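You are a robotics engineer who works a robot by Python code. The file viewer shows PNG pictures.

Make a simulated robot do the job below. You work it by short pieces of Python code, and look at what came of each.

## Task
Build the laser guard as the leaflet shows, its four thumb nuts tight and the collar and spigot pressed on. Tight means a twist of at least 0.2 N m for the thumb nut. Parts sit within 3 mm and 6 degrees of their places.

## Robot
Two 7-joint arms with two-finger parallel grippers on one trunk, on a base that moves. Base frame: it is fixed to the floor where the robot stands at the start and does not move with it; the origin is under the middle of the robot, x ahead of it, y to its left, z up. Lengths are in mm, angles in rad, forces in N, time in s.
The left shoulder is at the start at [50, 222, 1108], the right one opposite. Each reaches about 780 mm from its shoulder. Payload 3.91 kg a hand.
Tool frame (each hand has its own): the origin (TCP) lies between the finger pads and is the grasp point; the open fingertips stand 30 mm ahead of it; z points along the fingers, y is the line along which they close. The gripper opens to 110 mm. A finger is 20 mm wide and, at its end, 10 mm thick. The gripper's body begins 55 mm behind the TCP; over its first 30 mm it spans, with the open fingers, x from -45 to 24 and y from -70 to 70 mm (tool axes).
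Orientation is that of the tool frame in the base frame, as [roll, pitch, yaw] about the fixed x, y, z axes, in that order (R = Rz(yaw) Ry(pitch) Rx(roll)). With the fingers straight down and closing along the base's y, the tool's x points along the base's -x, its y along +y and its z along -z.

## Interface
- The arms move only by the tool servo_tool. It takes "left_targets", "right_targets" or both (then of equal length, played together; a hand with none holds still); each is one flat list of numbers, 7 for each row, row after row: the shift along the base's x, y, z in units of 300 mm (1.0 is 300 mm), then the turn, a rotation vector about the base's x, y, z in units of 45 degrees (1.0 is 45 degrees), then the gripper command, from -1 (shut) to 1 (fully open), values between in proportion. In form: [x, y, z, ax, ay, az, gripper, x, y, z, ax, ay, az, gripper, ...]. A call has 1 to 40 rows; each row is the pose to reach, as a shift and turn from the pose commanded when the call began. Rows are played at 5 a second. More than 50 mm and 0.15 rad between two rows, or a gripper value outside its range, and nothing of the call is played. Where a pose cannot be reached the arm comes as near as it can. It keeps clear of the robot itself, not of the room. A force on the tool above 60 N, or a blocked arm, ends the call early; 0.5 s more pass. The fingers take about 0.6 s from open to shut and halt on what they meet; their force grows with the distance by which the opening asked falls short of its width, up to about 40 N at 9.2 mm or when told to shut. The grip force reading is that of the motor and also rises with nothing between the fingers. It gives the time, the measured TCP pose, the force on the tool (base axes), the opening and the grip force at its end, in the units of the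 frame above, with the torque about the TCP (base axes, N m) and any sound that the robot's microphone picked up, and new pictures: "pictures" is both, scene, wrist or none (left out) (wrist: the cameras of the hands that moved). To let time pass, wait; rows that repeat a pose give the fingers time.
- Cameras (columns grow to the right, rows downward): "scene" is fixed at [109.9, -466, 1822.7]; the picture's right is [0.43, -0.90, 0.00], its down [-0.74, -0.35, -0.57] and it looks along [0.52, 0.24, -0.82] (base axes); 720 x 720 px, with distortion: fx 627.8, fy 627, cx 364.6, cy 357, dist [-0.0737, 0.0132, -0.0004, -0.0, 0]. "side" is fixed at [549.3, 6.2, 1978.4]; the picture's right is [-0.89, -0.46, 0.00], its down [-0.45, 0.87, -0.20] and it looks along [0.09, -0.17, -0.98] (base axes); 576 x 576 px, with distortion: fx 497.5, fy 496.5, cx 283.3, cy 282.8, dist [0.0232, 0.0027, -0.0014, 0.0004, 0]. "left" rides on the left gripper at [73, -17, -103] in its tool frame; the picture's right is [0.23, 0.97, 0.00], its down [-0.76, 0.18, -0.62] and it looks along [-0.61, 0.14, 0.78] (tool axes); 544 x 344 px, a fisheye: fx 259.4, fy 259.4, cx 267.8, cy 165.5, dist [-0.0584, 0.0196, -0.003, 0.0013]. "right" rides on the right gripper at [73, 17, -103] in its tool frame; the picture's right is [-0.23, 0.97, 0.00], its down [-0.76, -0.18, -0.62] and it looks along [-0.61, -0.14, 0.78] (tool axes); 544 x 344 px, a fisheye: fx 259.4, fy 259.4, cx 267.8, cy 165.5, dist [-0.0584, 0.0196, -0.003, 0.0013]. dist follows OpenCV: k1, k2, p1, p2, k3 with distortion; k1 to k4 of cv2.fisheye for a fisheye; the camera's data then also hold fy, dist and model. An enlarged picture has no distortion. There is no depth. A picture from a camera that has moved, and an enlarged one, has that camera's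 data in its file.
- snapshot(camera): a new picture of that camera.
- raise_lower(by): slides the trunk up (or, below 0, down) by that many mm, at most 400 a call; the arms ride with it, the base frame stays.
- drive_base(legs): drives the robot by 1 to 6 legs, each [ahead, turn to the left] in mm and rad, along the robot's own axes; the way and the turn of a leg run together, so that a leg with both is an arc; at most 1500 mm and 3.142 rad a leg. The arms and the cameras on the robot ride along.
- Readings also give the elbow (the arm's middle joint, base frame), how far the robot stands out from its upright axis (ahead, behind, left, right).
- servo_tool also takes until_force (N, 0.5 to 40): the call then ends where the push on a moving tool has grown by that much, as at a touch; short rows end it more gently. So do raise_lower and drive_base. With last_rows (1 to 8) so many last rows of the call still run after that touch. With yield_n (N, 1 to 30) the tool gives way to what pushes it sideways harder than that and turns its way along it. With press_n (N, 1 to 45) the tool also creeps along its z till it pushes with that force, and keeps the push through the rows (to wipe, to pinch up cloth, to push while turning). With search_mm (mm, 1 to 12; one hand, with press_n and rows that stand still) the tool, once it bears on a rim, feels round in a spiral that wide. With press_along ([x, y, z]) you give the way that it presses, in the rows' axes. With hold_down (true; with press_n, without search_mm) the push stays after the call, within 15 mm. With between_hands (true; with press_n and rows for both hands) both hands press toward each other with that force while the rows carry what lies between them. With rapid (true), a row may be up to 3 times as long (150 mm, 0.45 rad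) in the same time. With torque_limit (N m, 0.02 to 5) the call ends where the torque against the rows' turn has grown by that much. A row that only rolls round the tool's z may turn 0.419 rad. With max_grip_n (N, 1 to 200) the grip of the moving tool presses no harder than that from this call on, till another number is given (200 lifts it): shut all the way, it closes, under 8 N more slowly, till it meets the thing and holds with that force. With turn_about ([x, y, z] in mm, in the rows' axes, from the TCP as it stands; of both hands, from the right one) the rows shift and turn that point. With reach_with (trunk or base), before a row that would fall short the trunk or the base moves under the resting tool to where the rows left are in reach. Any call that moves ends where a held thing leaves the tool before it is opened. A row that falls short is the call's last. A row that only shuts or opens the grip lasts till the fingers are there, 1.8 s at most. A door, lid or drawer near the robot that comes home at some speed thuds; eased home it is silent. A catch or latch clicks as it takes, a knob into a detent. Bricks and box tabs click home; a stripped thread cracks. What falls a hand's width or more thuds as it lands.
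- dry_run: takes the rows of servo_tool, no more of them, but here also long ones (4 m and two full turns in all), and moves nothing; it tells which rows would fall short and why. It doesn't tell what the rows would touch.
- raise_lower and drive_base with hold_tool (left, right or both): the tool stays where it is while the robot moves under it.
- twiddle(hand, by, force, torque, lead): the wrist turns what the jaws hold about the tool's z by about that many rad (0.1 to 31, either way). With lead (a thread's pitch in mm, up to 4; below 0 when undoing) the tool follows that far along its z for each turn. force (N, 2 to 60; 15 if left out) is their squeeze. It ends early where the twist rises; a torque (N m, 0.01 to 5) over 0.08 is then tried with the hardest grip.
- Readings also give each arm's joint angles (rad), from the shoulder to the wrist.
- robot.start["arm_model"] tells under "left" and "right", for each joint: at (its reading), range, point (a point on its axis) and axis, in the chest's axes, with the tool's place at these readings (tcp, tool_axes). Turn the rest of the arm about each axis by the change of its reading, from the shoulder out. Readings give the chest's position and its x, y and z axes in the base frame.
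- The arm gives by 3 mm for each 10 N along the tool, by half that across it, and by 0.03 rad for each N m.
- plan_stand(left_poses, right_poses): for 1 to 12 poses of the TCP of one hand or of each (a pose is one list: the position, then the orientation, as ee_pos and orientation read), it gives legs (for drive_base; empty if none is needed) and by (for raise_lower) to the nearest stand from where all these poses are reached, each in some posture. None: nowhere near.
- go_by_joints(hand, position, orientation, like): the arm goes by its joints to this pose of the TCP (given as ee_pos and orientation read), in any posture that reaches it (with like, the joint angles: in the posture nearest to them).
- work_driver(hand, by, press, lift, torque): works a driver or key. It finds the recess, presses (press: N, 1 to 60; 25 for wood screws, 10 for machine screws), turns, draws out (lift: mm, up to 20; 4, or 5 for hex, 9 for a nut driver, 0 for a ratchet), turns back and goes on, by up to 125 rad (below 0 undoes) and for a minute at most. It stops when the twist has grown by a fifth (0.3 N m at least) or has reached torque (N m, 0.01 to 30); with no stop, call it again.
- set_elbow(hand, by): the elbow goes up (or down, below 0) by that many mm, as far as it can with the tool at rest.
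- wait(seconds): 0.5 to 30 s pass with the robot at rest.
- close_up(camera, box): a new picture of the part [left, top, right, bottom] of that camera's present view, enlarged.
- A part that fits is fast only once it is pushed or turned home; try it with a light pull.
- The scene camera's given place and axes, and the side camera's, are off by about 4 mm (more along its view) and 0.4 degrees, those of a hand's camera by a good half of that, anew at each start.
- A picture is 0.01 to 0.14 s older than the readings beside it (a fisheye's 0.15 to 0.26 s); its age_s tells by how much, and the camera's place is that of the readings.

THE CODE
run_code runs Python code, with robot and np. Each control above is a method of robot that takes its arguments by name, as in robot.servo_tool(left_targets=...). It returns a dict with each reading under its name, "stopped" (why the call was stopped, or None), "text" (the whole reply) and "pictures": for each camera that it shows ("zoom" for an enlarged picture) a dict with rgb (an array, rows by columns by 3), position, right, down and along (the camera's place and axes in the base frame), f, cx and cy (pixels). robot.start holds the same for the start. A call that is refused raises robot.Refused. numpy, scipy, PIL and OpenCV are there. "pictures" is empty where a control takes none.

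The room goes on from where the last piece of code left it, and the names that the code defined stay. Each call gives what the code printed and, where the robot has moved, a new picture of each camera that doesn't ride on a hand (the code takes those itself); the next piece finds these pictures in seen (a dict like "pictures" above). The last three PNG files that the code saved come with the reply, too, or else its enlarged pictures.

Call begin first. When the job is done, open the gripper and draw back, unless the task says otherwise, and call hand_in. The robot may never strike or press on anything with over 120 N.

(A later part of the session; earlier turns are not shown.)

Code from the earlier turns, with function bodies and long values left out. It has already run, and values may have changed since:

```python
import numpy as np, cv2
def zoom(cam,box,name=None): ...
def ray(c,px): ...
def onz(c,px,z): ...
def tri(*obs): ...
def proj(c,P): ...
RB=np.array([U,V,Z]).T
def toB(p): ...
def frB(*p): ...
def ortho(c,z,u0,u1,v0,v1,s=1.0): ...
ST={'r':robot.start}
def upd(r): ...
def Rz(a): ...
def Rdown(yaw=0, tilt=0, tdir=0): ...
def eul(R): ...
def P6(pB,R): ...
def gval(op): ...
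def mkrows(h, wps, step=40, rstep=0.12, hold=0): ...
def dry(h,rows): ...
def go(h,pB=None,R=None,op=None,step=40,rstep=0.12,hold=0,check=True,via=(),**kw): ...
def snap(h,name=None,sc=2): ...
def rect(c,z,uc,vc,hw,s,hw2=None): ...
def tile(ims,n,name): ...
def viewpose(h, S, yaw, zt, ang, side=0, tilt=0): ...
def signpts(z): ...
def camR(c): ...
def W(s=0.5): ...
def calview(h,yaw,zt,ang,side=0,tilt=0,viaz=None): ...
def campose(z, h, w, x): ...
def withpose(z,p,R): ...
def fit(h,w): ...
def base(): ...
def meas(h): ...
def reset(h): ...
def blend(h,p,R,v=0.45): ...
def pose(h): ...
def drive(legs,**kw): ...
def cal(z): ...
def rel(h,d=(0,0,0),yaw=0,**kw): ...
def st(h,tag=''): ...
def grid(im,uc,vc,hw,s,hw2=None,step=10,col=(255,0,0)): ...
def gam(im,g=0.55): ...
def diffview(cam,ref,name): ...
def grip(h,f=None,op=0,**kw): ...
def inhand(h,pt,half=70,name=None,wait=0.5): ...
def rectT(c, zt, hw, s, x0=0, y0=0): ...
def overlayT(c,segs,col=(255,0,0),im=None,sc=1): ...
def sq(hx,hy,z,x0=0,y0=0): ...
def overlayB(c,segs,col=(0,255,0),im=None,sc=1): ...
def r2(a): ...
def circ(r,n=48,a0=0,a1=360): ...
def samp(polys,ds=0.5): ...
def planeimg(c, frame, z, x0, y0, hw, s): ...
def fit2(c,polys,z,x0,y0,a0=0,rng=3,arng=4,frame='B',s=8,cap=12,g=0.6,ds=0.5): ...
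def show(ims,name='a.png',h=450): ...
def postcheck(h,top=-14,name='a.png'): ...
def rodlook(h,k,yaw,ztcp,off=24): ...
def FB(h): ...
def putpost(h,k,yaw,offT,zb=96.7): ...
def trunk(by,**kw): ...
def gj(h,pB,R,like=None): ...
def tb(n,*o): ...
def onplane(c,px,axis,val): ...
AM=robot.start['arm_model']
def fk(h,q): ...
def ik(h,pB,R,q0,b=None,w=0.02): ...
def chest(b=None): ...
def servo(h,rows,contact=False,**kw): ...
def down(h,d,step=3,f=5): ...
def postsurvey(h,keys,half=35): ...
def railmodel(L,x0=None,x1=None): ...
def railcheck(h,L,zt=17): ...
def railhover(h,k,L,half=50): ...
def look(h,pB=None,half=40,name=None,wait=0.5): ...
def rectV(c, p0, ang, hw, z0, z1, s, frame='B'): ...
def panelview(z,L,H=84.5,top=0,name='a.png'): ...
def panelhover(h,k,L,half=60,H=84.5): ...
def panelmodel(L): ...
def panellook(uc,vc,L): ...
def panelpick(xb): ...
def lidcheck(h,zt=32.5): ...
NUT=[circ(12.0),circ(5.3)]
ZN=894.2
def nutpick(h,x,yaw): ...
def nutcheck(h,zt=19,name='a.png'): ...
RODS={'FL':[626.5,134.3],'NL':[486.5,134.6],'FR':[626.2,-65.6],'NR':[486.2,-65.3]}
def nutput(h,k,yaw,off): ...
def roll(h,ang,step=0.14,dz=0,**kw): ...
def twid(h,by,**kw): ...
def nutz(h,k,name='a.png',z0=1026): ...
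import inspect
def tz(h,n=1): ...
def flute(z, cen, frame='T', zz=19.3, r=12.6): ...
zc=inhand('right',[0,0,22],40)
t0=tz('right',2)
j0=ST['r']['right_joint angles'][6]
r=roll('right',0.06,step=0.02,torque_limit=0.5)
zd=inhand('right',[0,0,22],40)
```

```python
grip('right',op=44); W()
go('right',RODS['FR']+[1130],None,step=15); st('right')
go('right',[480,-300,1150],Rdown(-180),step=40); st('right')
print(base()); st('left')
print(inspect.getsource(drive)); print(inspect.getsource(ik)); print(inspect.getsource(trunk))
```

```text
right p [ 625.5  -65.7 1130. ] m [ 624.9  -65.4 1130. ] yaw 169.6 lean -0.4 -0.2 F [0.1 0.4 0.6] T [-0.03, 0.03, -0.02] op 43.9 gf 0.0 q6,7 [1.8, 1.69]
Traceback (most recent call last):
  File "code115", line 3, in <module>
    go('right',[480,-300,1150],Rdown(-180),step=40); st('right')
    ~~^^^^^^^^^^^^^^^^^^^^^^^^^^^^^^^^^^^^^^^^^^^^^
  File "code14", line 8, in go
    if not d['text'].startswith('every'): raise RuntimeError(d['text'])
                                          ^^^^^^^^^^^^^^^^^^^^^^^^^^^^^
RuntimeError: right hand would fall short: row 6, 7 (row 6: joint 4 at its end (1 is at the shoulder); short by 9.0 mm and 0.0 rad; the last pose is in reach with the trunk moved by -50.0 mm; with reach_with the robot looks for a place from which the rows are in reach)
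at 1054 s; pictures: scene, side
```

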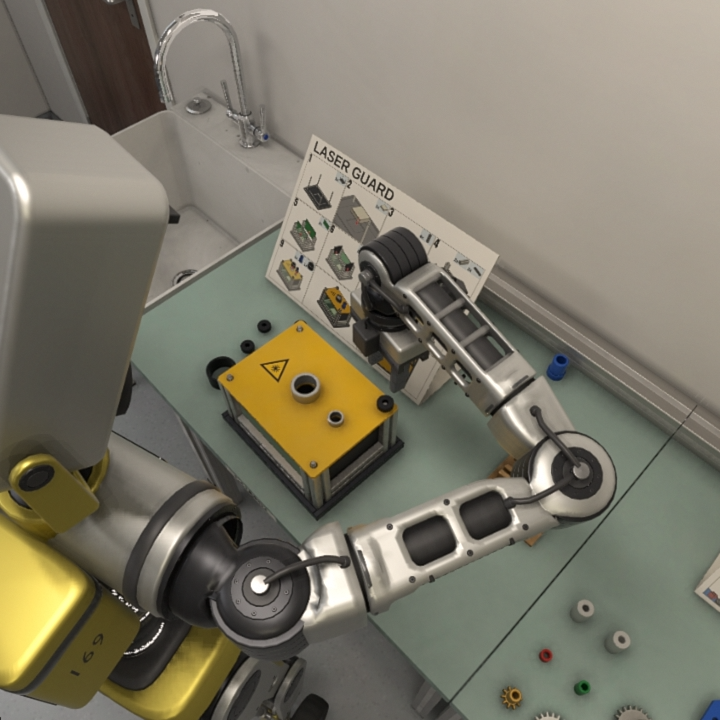

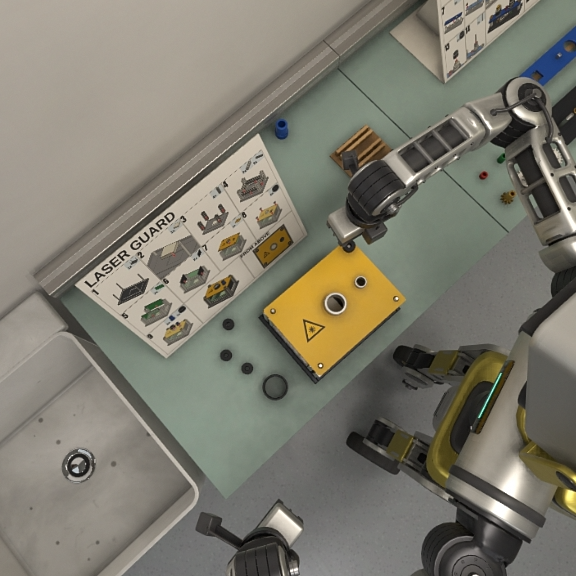

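```python
go('right',[560,-300,1130],Rdown(-180),step=40); st('right')
print(base()); st('left')
print(ST['r']['chest position'], ST['r']['left_joint angles'])
```

```text
right p [ 559.9 -300.  1130.4] m [ 559.8 -299.9 1130.9] yaw -179.9 lean 0.1 0.1 F [0.3 0.1 0. ] T [-0.01, 0.05, 0.02] op 43.9 gf 0.0 q6,7 [1.79, 0.98]
base [191.9 -40.8] hd 18.5 chest z 1242.7 out [390.0, 293.0, 582.0, 583.0]
(np.float64(191.8594206401195), np.float64(-40.76484651801938), np.float64(0.3224817769347639))
 left p [ 356.2  372.9 1138.5] m [ 355.8  372.5 1157.1] yaw -170.8 lean 0.0 -0.0 F [0.6 0.8 0.2] T [0.01, -0.01, 0.0] op 46.3 gf 0.0 q6,7 [1.89, 0.62]
[162.6, -108.4, 1242.7] [1.515, 1.52, -1.094, 2.265, -1.293, 1.892, 0.625]
at 1056 s; pictures: scene, side
```

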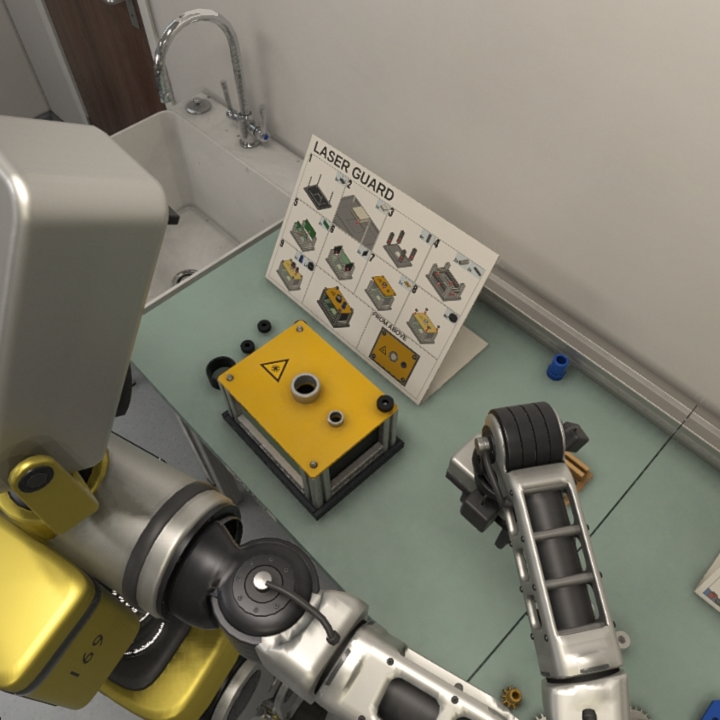

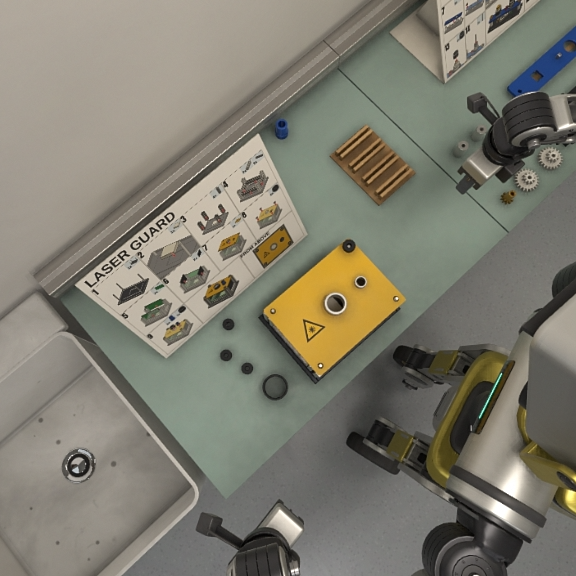

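```python
drive([[0,-0.3225]]); st('left'); st('right')
q0=np.array(ST['r']['left_joint angles'])
for nm,p in [('n1',[633,265,913]),('n2',[581.5,249,913]),('n3',[682,218.5,913]),('col',[512,229,920])]+[(k,RODS[k]+[1045]) for k in ('NR','FL','NL')]+[('boss',[556,34,1050])]:
    for yaw in (180,90,0):
        q,e,el,wr=ik('left',p,Rdown(yaw),q0); print(nm,yaw,np.round(q,2),'%.2f'%e,el)
print(AM['left']['range'])
S0=dict(robot.snapshot(camera='scene')['pictures']['scene'])
```

```text
base [192.4 -41.6] hd -0.1 chest z 1242.7 out [389.0, 293.0, 582.0, 584.0]
 left p [ 479.6  297.8 1156.2] m [ 479.6  297.8 1156.2] yaw 170.5 lean 0.0 0.0 F [ 0.1  0.1 -0.2] T [-0.01, -0.01, 0.0] op 46.3 gf 0.0 q6,7 [1.89, 0.63]
 right p [ 458.6 -403.9 1128.9] m [ 458.6 -403.9 1128.9] yaw 161.5 lean 0.1 -0.1 F [ 0.2 -0.3  0.5] T [0.01, 0.03, -0.02] op 43.9 gf 0.1 q6,7 [1.79, 0.98]
n1 180 [ 1.1  1.  -1.4  1.7 -1.8  1.4  0.7] 0.00 [ 399.8  422.8 1166.8]
n1 90 [ 1.2  1.  -1.5  1.7 -1.8  1.3 -0.9] 0.00 [ 402.5  423.4 1174.9]
n1 0 [ 1.2  1.  -1.6  1.7 -1.8  1.3 -2.5] 0.00 [ 404.9  423.5 1181.5]
n2 180 [ 1.1  1.1 -1.4  1.9 -1.9  1.4  0.8] 0.00 [ 374.6  438.7 1170.8]
n2 90 [ 1.1  1.1 -1.5  1.9 -1.9  1.3 -0.8] 0.00 [ 378.1  439.1 1179.3]
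n2 0 [ 1.2  1.1 -1.6  1.9 -1.9  1.3 -2.3] 0.00 [ 381.2  439.2 1186.8]
n3 180 [ 1.2  0.8 -1.4  1.5 -1.8  1.4  0.7] 0.00 [ 448.   378.9 1156.8]
n3 90 [ 1.2  0.8 -1.5  1.5 -1.8  1.4 -0.9] 0.00 [ 450.9  379.7 1166.1]
n3 0 [ 1.2  0.8 -1.6  1.5 -1.8  1.3 -2.5] 0.00 [ 453.2  379.9 1173.2]
col 180 [ 1.   1.2 -1.4  2.2 -2.   1.4  1. ] 0.00 [ 345.1  454.1 1179.5]
col 90 [ 1.1  1.2 -1.5  2.2 -2.   1.3 -0.6] 0.00 [ 348.8  454.3 1187. ]
col 0 [ 1.2  1.2 -1.6  2.2 -1.9  1.3 -2.1] 0.00 [ 352.4  454.3 1194.1]
NR 180 [ 1.4  0.2 -1.4  2.  -1.7  1.8  1.8] 0.00 [ 532.5  215.6 1187.1]
NR 90 [ 1.4  0.2 -1.5  2.  -1.7  1.7  0.2] 0.00 [ 534.5  217.2 1199.9]
NR 0 [ 1.4  0.2 -1.5  2.  -1.7  1.7 -1.3] 0.00 [ 535.5  217.9 1208.2]
FL 180 [ 1.4  0.8 -1.3  1.8 -1.7  1.7  1.1] 0.00 [ 466.9  372.5 1201.3]
FL 90 [ 1.4  0.8 -1.4  1.8 -1.7  1.7 -0.5] 0.00 [ 467.1  373.4 1207.3]
FL 0 [ 1.4  0.8 -1.4  1.8 -1.7  1.7 -2.1] 0.00 [ 467.3  374.  1211.7]
NL 180 [ 1.3  1.  -1.3  2.4 -1.6  1.7  1.4] 0.00 [ 423.2  413.7 1196.9]
NL 90 [ 1.3  1.  -1.3  2.4 -1.6  1.7 -0.1] 0.00 [ 423.4  414.3 1201.2]
NL 0 [ 1.3  1.  -1.4  2.4 -1.6  1.7 -1.7] 0.00 [ 423.7  414.7 1204.9]
boss 180 [ 1.4  0.5 -1.4  2.  -1.7  1.7  1.5] 0.00 [ 504.3  314.5 1195.5]
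boss 90 [ 1.4  0.5 -1.4  2.  -1.7  1.7 -0.1] 0.00 [ 504.9  315.8 1203.5]
boss 0 [ 1.4  0.5 -1.4  2.  -1.6  1.7 -1.7] 0.00 [ 505.4  316.5 1209.2]
[[-1.15192, 2.96706], [-0.40143, 2.56563], [-2.56563, 2.56563], [0.03491, 2.51327], [-2.86234, 2.86234], [-2.00713, 2.00713], [-3.00197, 3.00197]]
at 1058 s; pictures: scene, side
```

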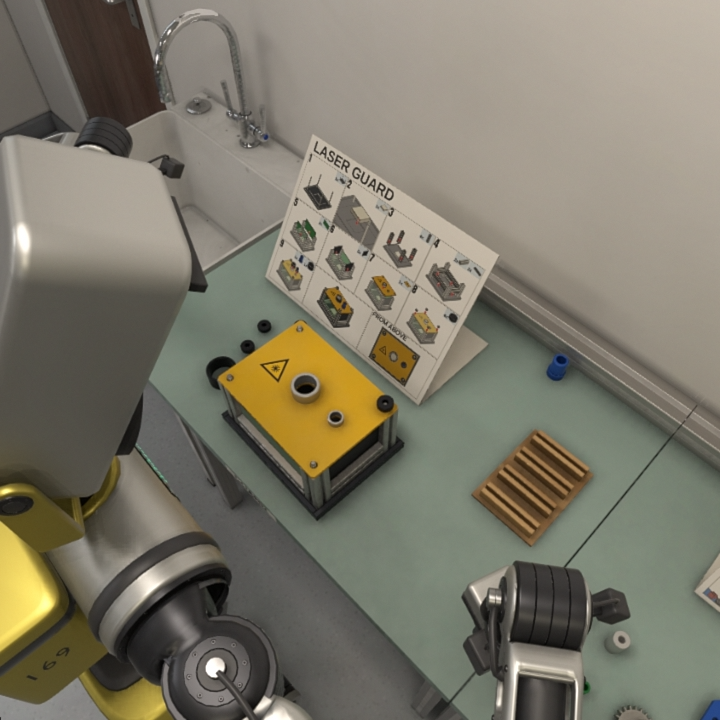

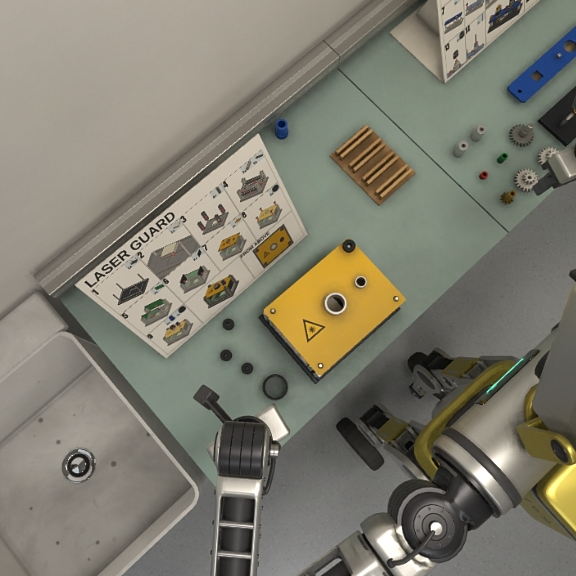

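```python
h='left'
go(h,[610,275,1080],Rdown(180),op=44,step=40); 
go(h,[633,265,965],Rdown(180),step=25); st(h)
zf=look(h,None,name='b.png')
z=look(h,[633,265,ZN],35,wait=0)
x,s_,v=fit2(z,NUT,ZN,633,265,arng=0,rng=5,s=14,g=0.4); print(x,s_)
show([gam(z['rgb'],0.5),v],'a.png',500)
```

```text
left p [633.  265.3 965.2] m [633.  265.7 965.5] yaw -180.0 lean 0.0 -0.0 F [0.9 0.6 0.1] T [0.01, 0.01, -0.01] op 44.5 gf 0.1 q6,7 [1.49, 0.67]
[632.8 264.7   0. ] 0.9789213428392157
at 1062 s; pictures: scene, side, b.png, a.png
```

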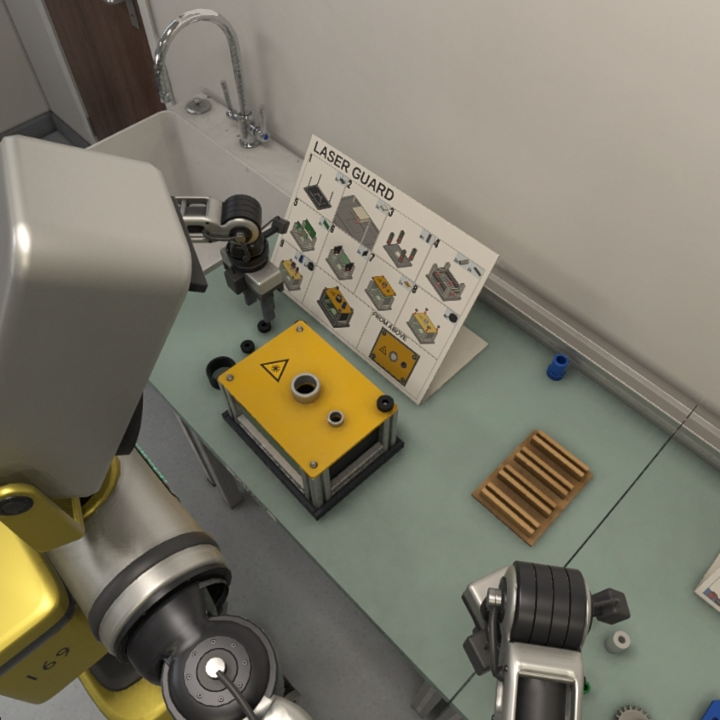

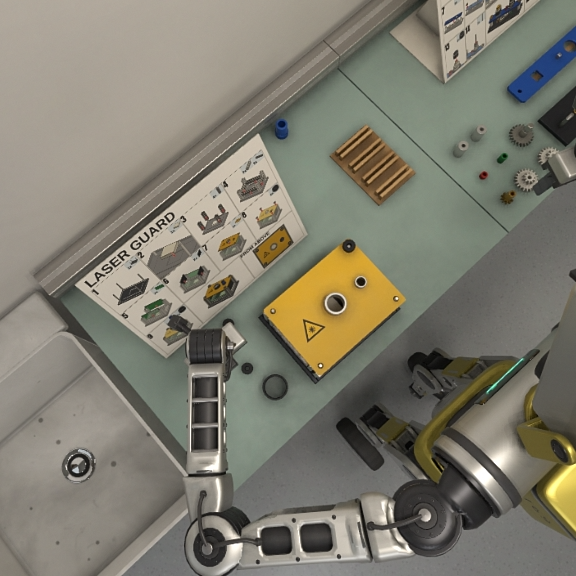

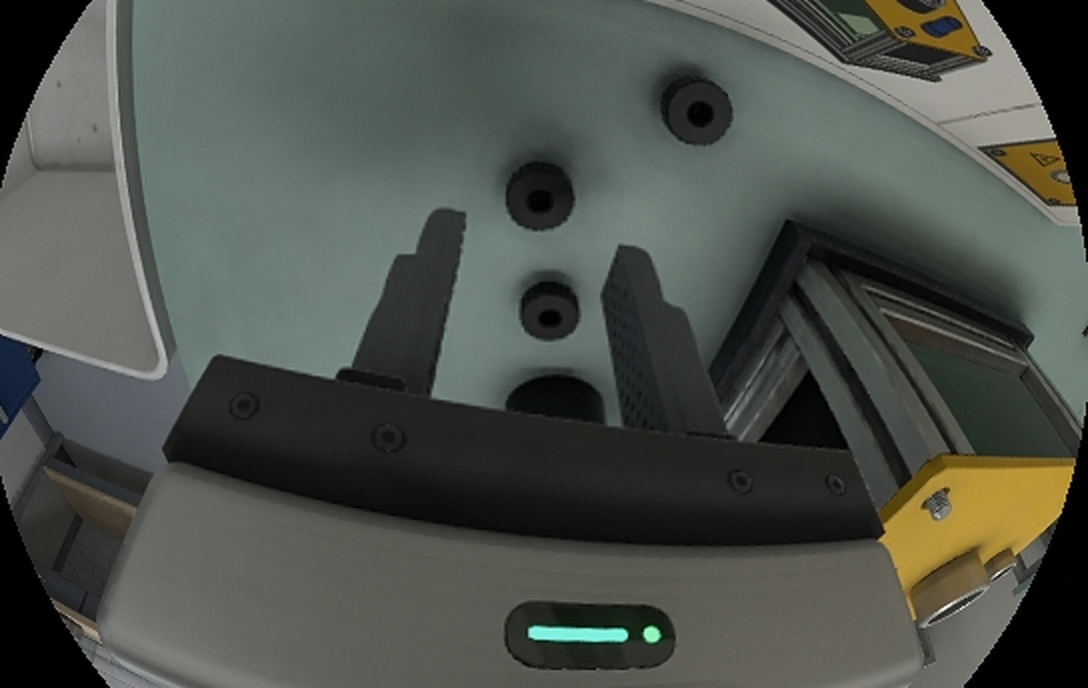

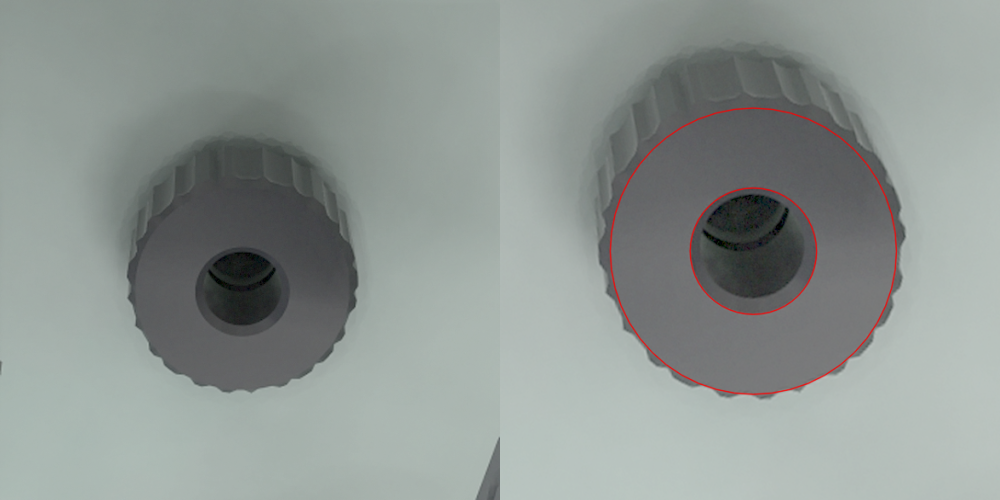

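```python
x1=x[:2].copy()
for nm,g in (('n3',[682,218.5]),('n2',[581.5,249])):
    z=look(h,g+[ZN],30,wait=0); xx,s_,v=fit2(z,NUT,ZN,*g,arng=0,rng=5,s=14,g=0.4); print(nm,xx,s_)
for px in ([700,18],[800,60],[900,118],[980,170],[1050,222],[792,220]):
    print(px,toB(onz(zf,np.array(px)/2,880.2)))
nutpick(h,x1,180); st(h)
off=nutcheck(h); print(off)
```

```text
n3 [681.9 217.7   0. ] 1.4643075821931557
n2 [581.1 248.    0. ] 1.4040569864559727
[700, 18] [716.6 224.6 880.2]
[800, 60] [717.  180.  880.2]
[900, 118] [716.1 119.7 880.2]
[980, 170] [717.8  49.2 880.2]
[1050, 222] [721.9 -49.7 880.2]
[792, 220] [649.1 153.4 880.2]
 left p [633.  265.  913.5] m [633.4 265.7 914.3] yaw -180.0 lean 0.0 -0.0 F [-0.2 -0.5  1.3] T [0.01, 0.0, 0.0] op 44.5 gf 0.1 q6,7 [1.37, 0.66]
grip left p [633.  265.  913.5] m [633.5 265.6 914.4] yaw -180.0 lean 0.0 -0.0 F [ 0.1 -1.6  0.1] T [-0.02, 0.0, 0.02] op 24.4 gf 23.3 q6,7 [1.37, 0.66]
 left p [ 633.2  264.8 1082.8] m [ 633.3  264.8 1081.6] yaw -180.0 lean 0.1 -0.0 F [-0.5 -0.7 -0.5] T [0.05, -0.01, 0.0] op 24.4 gf 24.2 q6,7 [1.75, 0.7]
    17.5 [ 1.8 -0.5] 1.14
    19 [ 1.1 -0.3] 1.18
    20.5 [ 0.2 -0. ] 0.97
[ 1.1 -0.3]
at 1070 s; pictures: scene, side, a.png
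```

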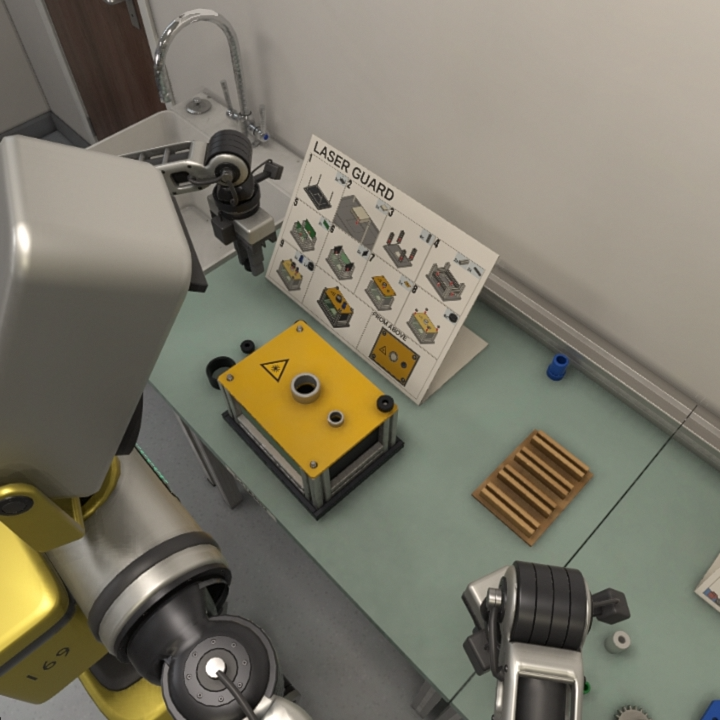

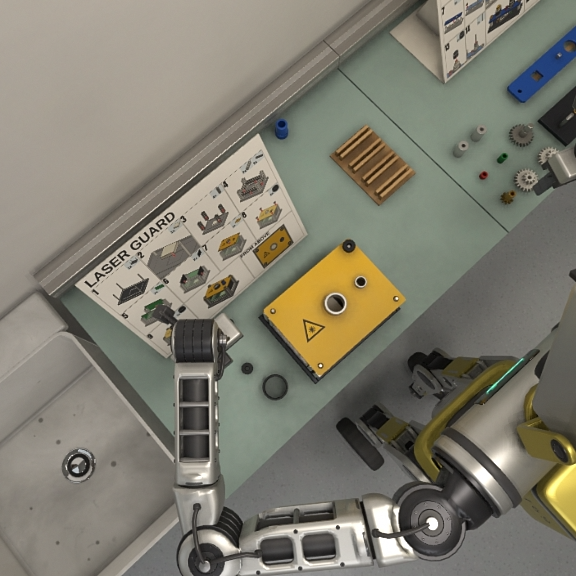

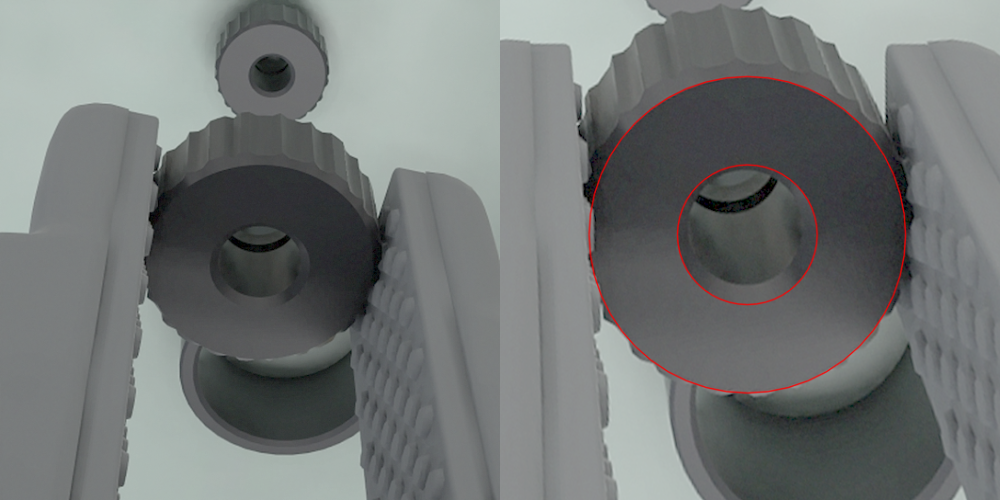

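```python
go(h,[520,180,1090],Rdown(235),step=35); st(h)
xr=nutput(h,'NL',235,[0.6,0])
```

```text
left p [ 520.4  179.6 1090.2] m [ 521.   178.9 1090.5] yaw -125.0 lean -0.1 -0.2 F [ 0.2  0.3 -1.2] T [-0.01, -0.01, -0.01] op 24.4 gf 23.4 q6,7 [1.75, 2.15]
rod NL [485.3 135.2] score 1.69 was [486.5, 134.6]
 left p [ 485.   134.6 1056.1] m [ 485.   134.3 1056.7] yaw -125.0 lean 0.0 -0.0 F [-0.8  0.1 -0.1] T [-0.04, -0.01, -0.01] op 24.4 gf 23.3 q6,7 [1.71, 2.39]
  !! stopped in row 11 (left hand): the force on the tool changed by as much as was asked; the commanded  of 20 rows []
down left p [ 485.   133.5 1049. ] m [ 483.5  134.7 1051.8] yaw -125.1 lean 0.1 0.0 F [-1.7 -0.3 -0.2] T [-0.05, 0.0, -0.01] op 24.4 gf 23.5 q6,7 [1.71, 2.39]
 left p [ 484.2  134.8 1050.2] m [ 483.5  134.7 1051.8] yaw -125.1 lean -0.0 0.1 F [-1.7 -0.3 -0.2] T [-0.05, 0.0, -0.01] op 24.4 gf 23.5 q6,7 [1.71, 2.39]
at 1079 s; pictures: scene, side, a.png
```

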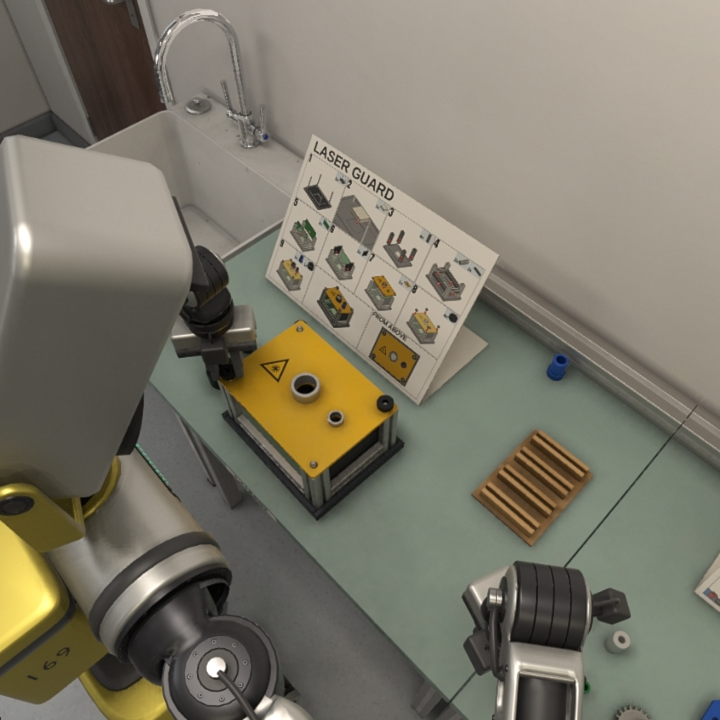

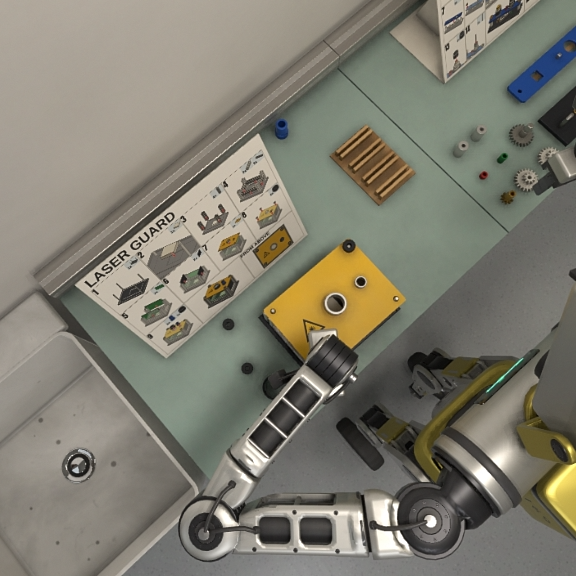

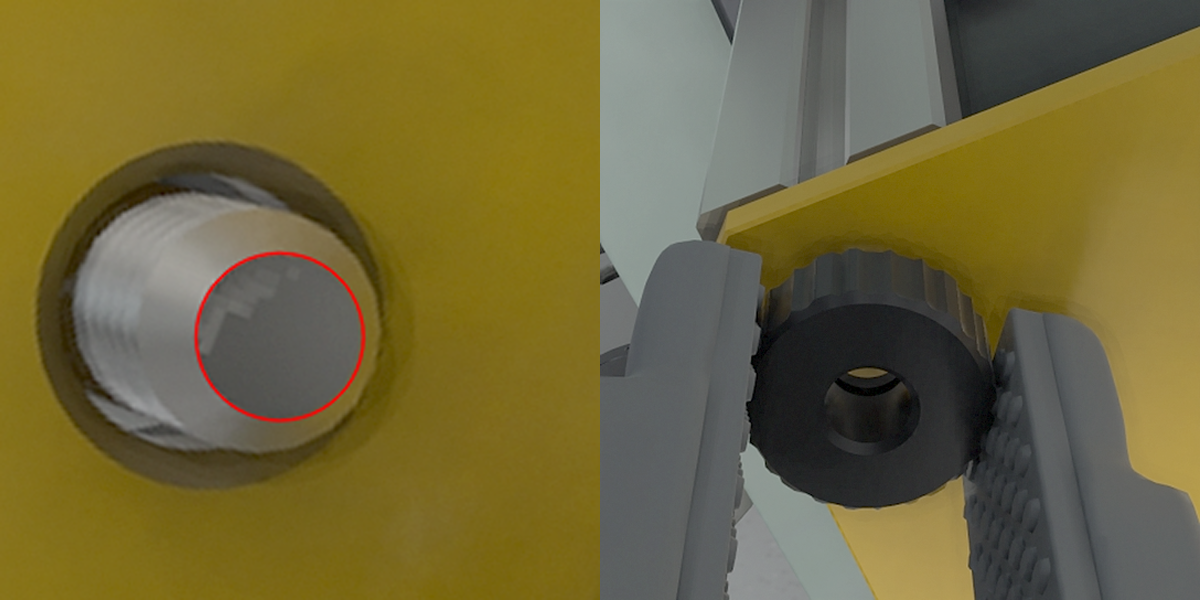

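```python
for i in range(2):
    r=roll(h,2.35,press_n=5,torque_limit=0.15); W(); st(h,'roll%d'%i)
    if r['stopped']: break
z2=inhand(h,[5,0,28],50,wait=0); show([gam(z2['rgb'],0.6)],'a.png',600)
```

```text
roll0 left p [ 485.8  134.4 1049.6] m [ 485.8  134.4 1049.6] yaw 100.5 lean 0.3 -0.0 F [ 3.1 -0.2  5.2] T [0.04, -0.03, 0.03] op 24.4 gf 23.5 q6,7 [1.7, 0.04]
roll1 left p [ 485.8  133.4 1049. ] m [ 485.9  133.3 1049. ] yaw -34.3 lean 0.3 -0.0 F [ 3.3 -0.8  4.5] T [0.04, -0.05, 0.03] op 24.4 gf 24.1 q6,7 [1.71, -2.32]
at 1087 s; pictures: scene, side, a.png
```

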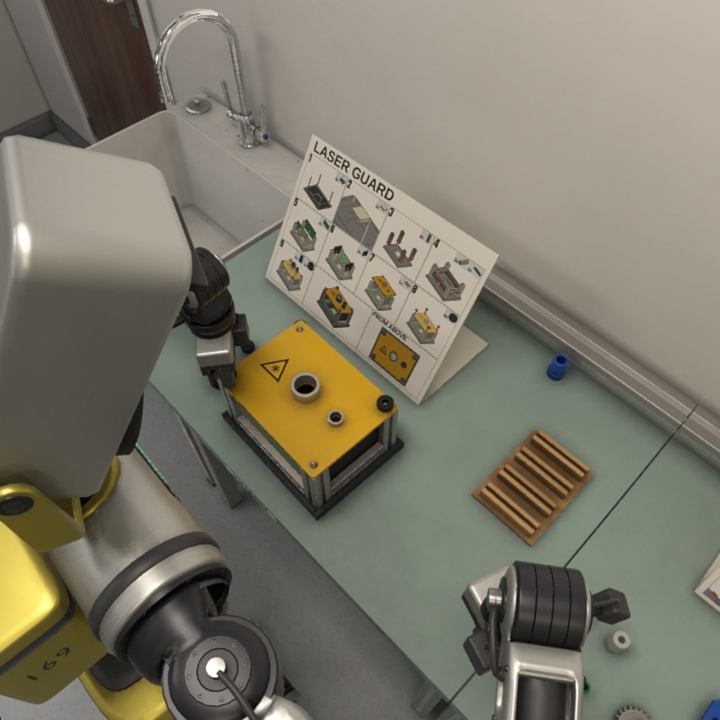

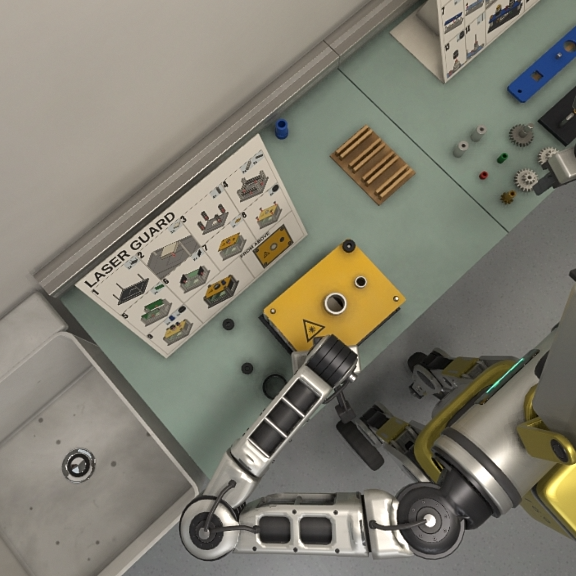

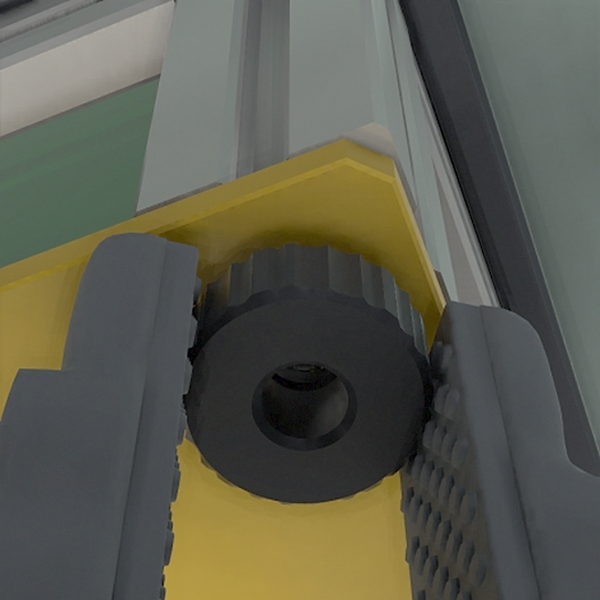

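```python
z0=toB(pose(h)[0])[2]
r=rel(h,[0,0,5],step=0.5,contact=True,until_force=8); W(); st(h,'pull'); print(r['stopped'])
```

```text
!! stopped in row 9 (left hand): the force on the tool changed by as much as was asked; the commanded p of 10 rows []
pull left p [ 485.7  133.3 1049. ] m [ 485.7  133.3 1049. ] yaw -34.6 lean 0.2 0.1 F [ 6.2 -1.6 -5.7] T [-0.1, -0.07, 0.04] op 24.4 gf 23.4 q6,7 [1.71, -2.32]
stopped in row 9 (left hand): the force on the tool changed by as much as was asked; the commanded pose now lies on the row's line, as far along as the tool got
at 1090 s; pictures: scene, side
```

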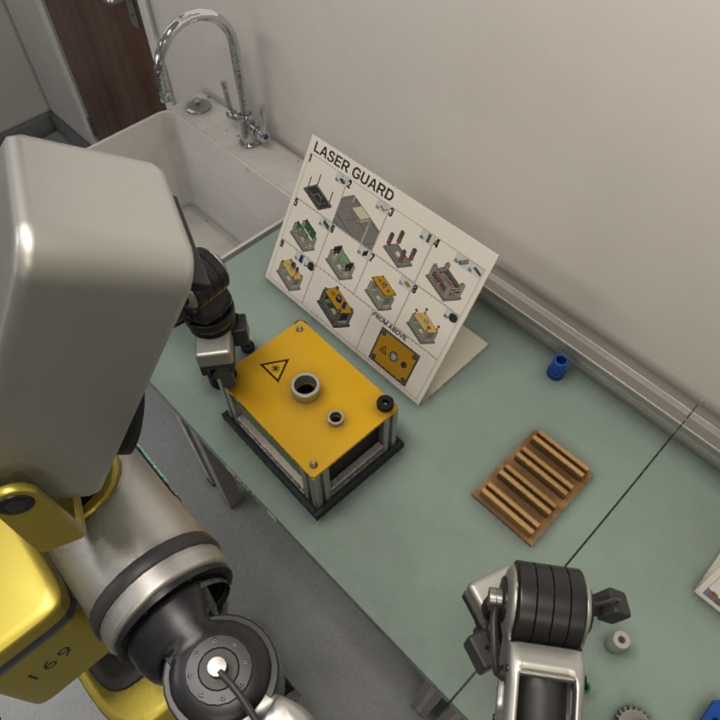

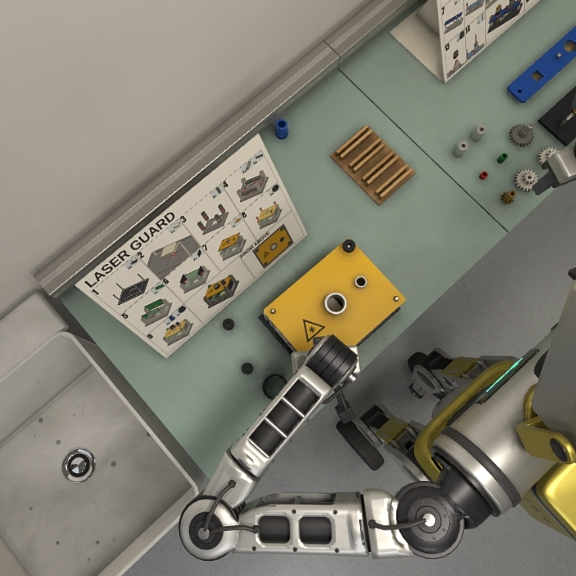

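```python
rel(h,[0.9,-0.2,-1.7],contact=True); W(); st(h)
r=twid(h,12.6,force=15,torque=0.3,lead=1.25)
zi=nutz(h,'NL',z0=1026)
```

```text
left p [ 486.6  133.1 1047.3] m [ 485.7  133.3 1049. ] yaw -34.6 lean 0.2 0.1 F [ 4.5 -0.7 -2.7] T [-0.04, -0.12, -0.01] op 24.4 gf 23.5 q6,7 [1.71, -2.32]
['fingers rolled: 12.601', 'strokes: 5']
 left p [ 485.5  134.6 1055.9] m [ 485.5  134.6 1055.9] yaw -36.4 lean 0.0 0.2 F [-0.6  0.7  0.4] T [-0.0, 0.01, 0.0] op 38.6 gf 0.1 q6,7 [1.85, -2.36]
nut top by position 1024.7 [486.  134.3] 1.16 | by size 1026.0 [485.4 134.5] 1.40
at 1152 s; pictures: scene, side, a.png
```

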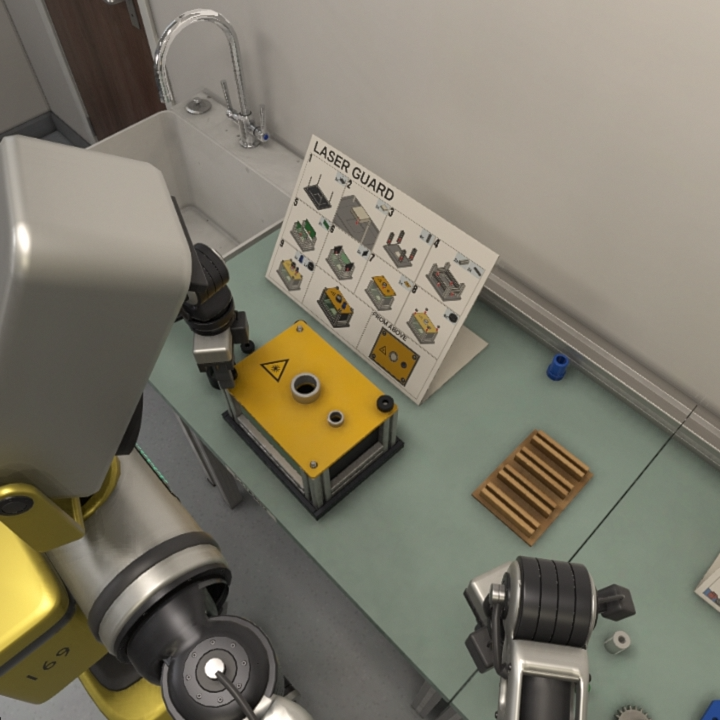

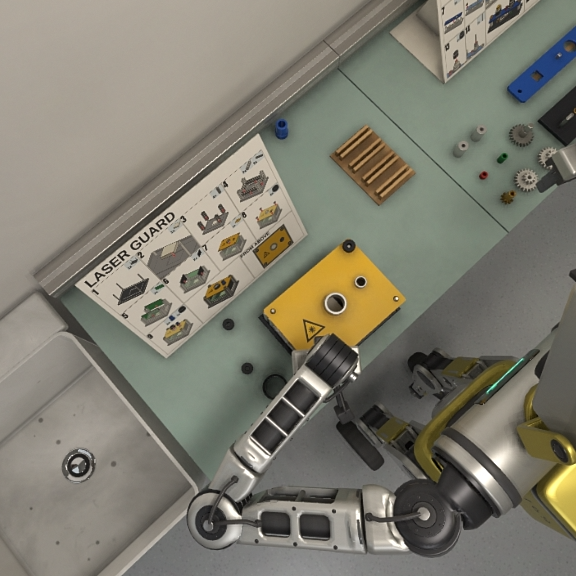

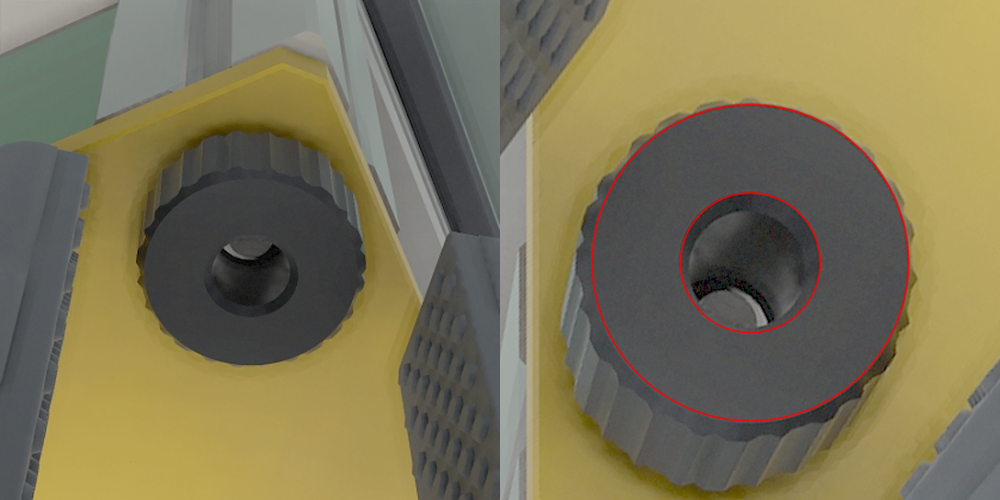

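```python
RODS['NL']=[485.8,134.4]
def finish(h,k,j7=None,ztcp=1042.6,target=0.34):
    sgn=-1 if h=='left' else 1   # sign of j7 change when tightening
    if j7 is None: j7=-1.6*sgn
    a=sgn*(j7-ST['r'][h+'_joint angles'][6])
    if abs(a)>0.1: roll(h,a); W()
    z=look(h,RODS[k]+[1023.5],45)
    r=go(h,RODS[k]+[ztcp],None,step=2,until_force=5); W(); st(h); assert not r['stopped']
    grip(h,200); W(); st(h,'gripped')
    tot=0
    while sgn*ST['r'][h+'_joint angles'][6]<2.3:
        r=roll(h,0.25,step=0.05,torque_limit=0.45); tot+=0.25
        t=r[h+'_ft_torque'][2]; r2_=W(0.5)
        print('  turned %.2f Tz %.2f rest %.2f'%(tot,t,r2_[h+'_ft_torque'][2]),RB.T@np.array(r2_[h+'_ft_force']),r2_[h+'_opening'])
        if t>=target or r['stopped']: return True
    return False
r=go(h,RODS['NL']+[1044.8],None,step=2,until_force=5); W(); st(h)
r=twid(h,9.5,force=15,torque=0.3,lead=1.25)
zi=nutz(h,'NL',z0=1025)
print(ST['r']['chest position'])
```

```text
left p [ 485.5  134.3 1044.5] m [ 485.   134.3 1044.1] yaw -36.5 lean 0.0 0.3 F [-0.9 -0.1  0.2] T [-0.0, 0.01, -0.02] op 38.6 gf 0.0 q6,7 [1.79, -2.36]
['fingers rolled: 8.796', 'strokes: 5', 'stopped: the grip shut on nothing']
 left p [ 485.3  134.3 1055.8] m [ 485.3  134.3 1055.8] yaw -0.5 lean 0.1 0.0 F [-0.2 -0.5  0.5] T [-0.0, -0.02, -0.01] op 0.0 gf 31.0 q6,7 [1.81, -1.72]
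nut top by position 1024.7 [485.6 135.2] 0.56 | by size 1030.0 [482.9 133.9] 0.59
[163.2, -110.2, 1241.9]
at 1218 s; pictures: scene, side, a.png
```

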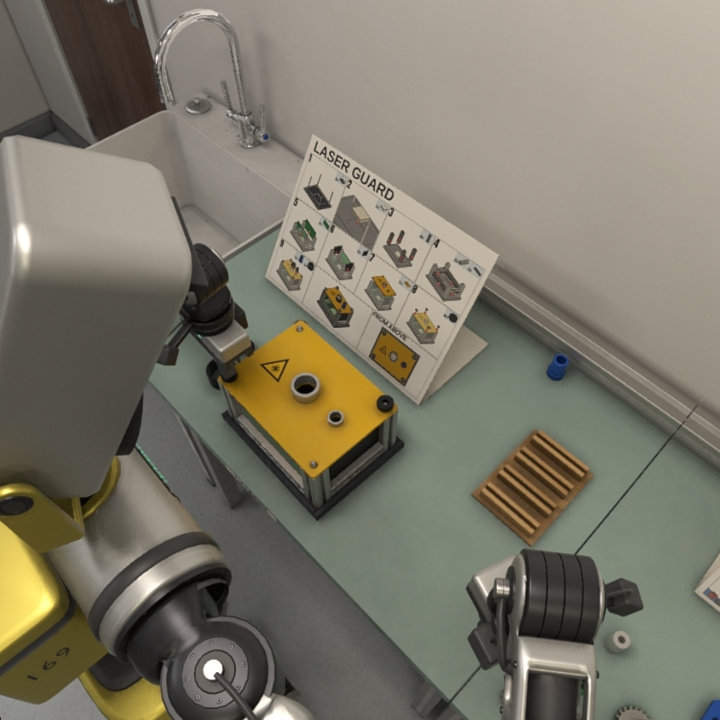

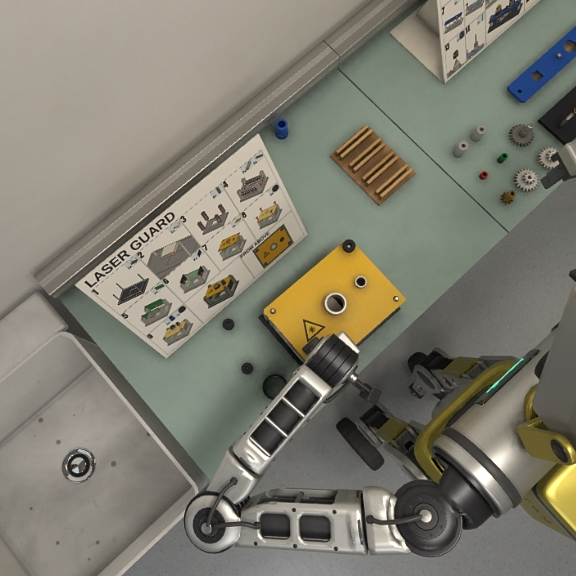

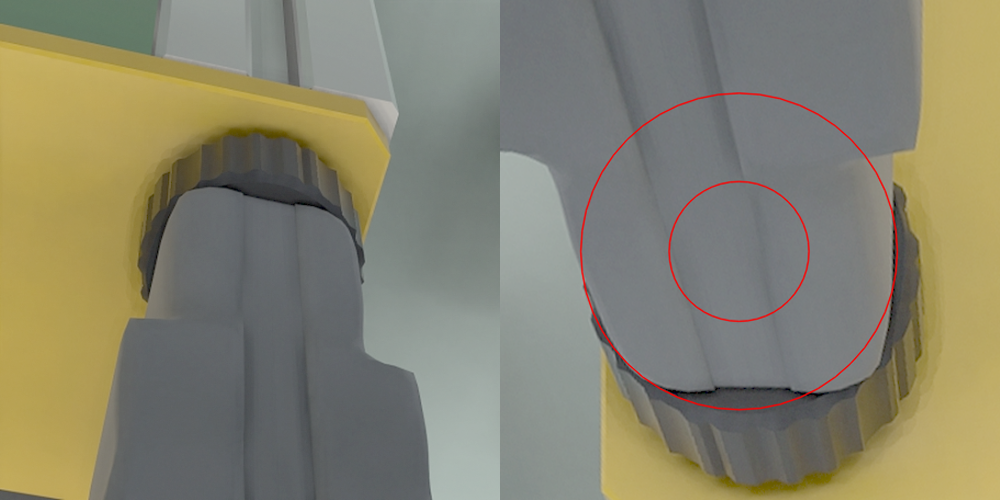

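```python
rel(h,[0,0,3],contact=True); grip(h,op=42); W()
zi=nutz(h,'NL','b.png',z0=1025)
ok=finish(h,'NL',j7=2.3); print(ok); st(h)
z2=inhand(h,[0,0,22],45); show([gam(z2['rgb'],0.5)],'a.png',600)
```

```text
nut top by position 1024.3 [486.  134.6] 1.33 | by size 1025.0 [485.4 134.4] 1.36
 left p [ 485.8  133.7 1042.9] m [ 485.8  132.4 1043.6] yaw -130.1 lean -0.0 -0.1 F [ 0.2  0.7 -0.1] T [-0.01, 0.01, 0.0] op 42.5 gf 0.1 q6,7 [1.77, 2.29]
gripped left p [ 485.8  133.7 1042.9] m [ 484.6  133.6 1043.8] yaw -130.1 lean -0.0 -0.1 F [-2.3  1.1  1.1] T [0.05, 0.09, 0.0] op 24.5 gf 40.3 q6,7 [1.77, 2.29]
  turned 0.25 Tz 0.30 rest 0.16 [-3.4  2.   0.8] 24.5
  turned 0.50 Tz 0.37 rest 0.25 [-2.7  1.7 -0.5] 24.3
True
 left p [ 485.8  133.7 1042.9] m [ 484.4  134.1 1043.8] yaw -158.8 lean -0.1 -0.1 F [-2.7  1.7 -0.5] T [0.06, 0.04, 0.25] op 24.3 gf 39.6 q6,7 [1.75, 1.79]
at 1237 s; pictures: scene, side, b.png, a.png
```

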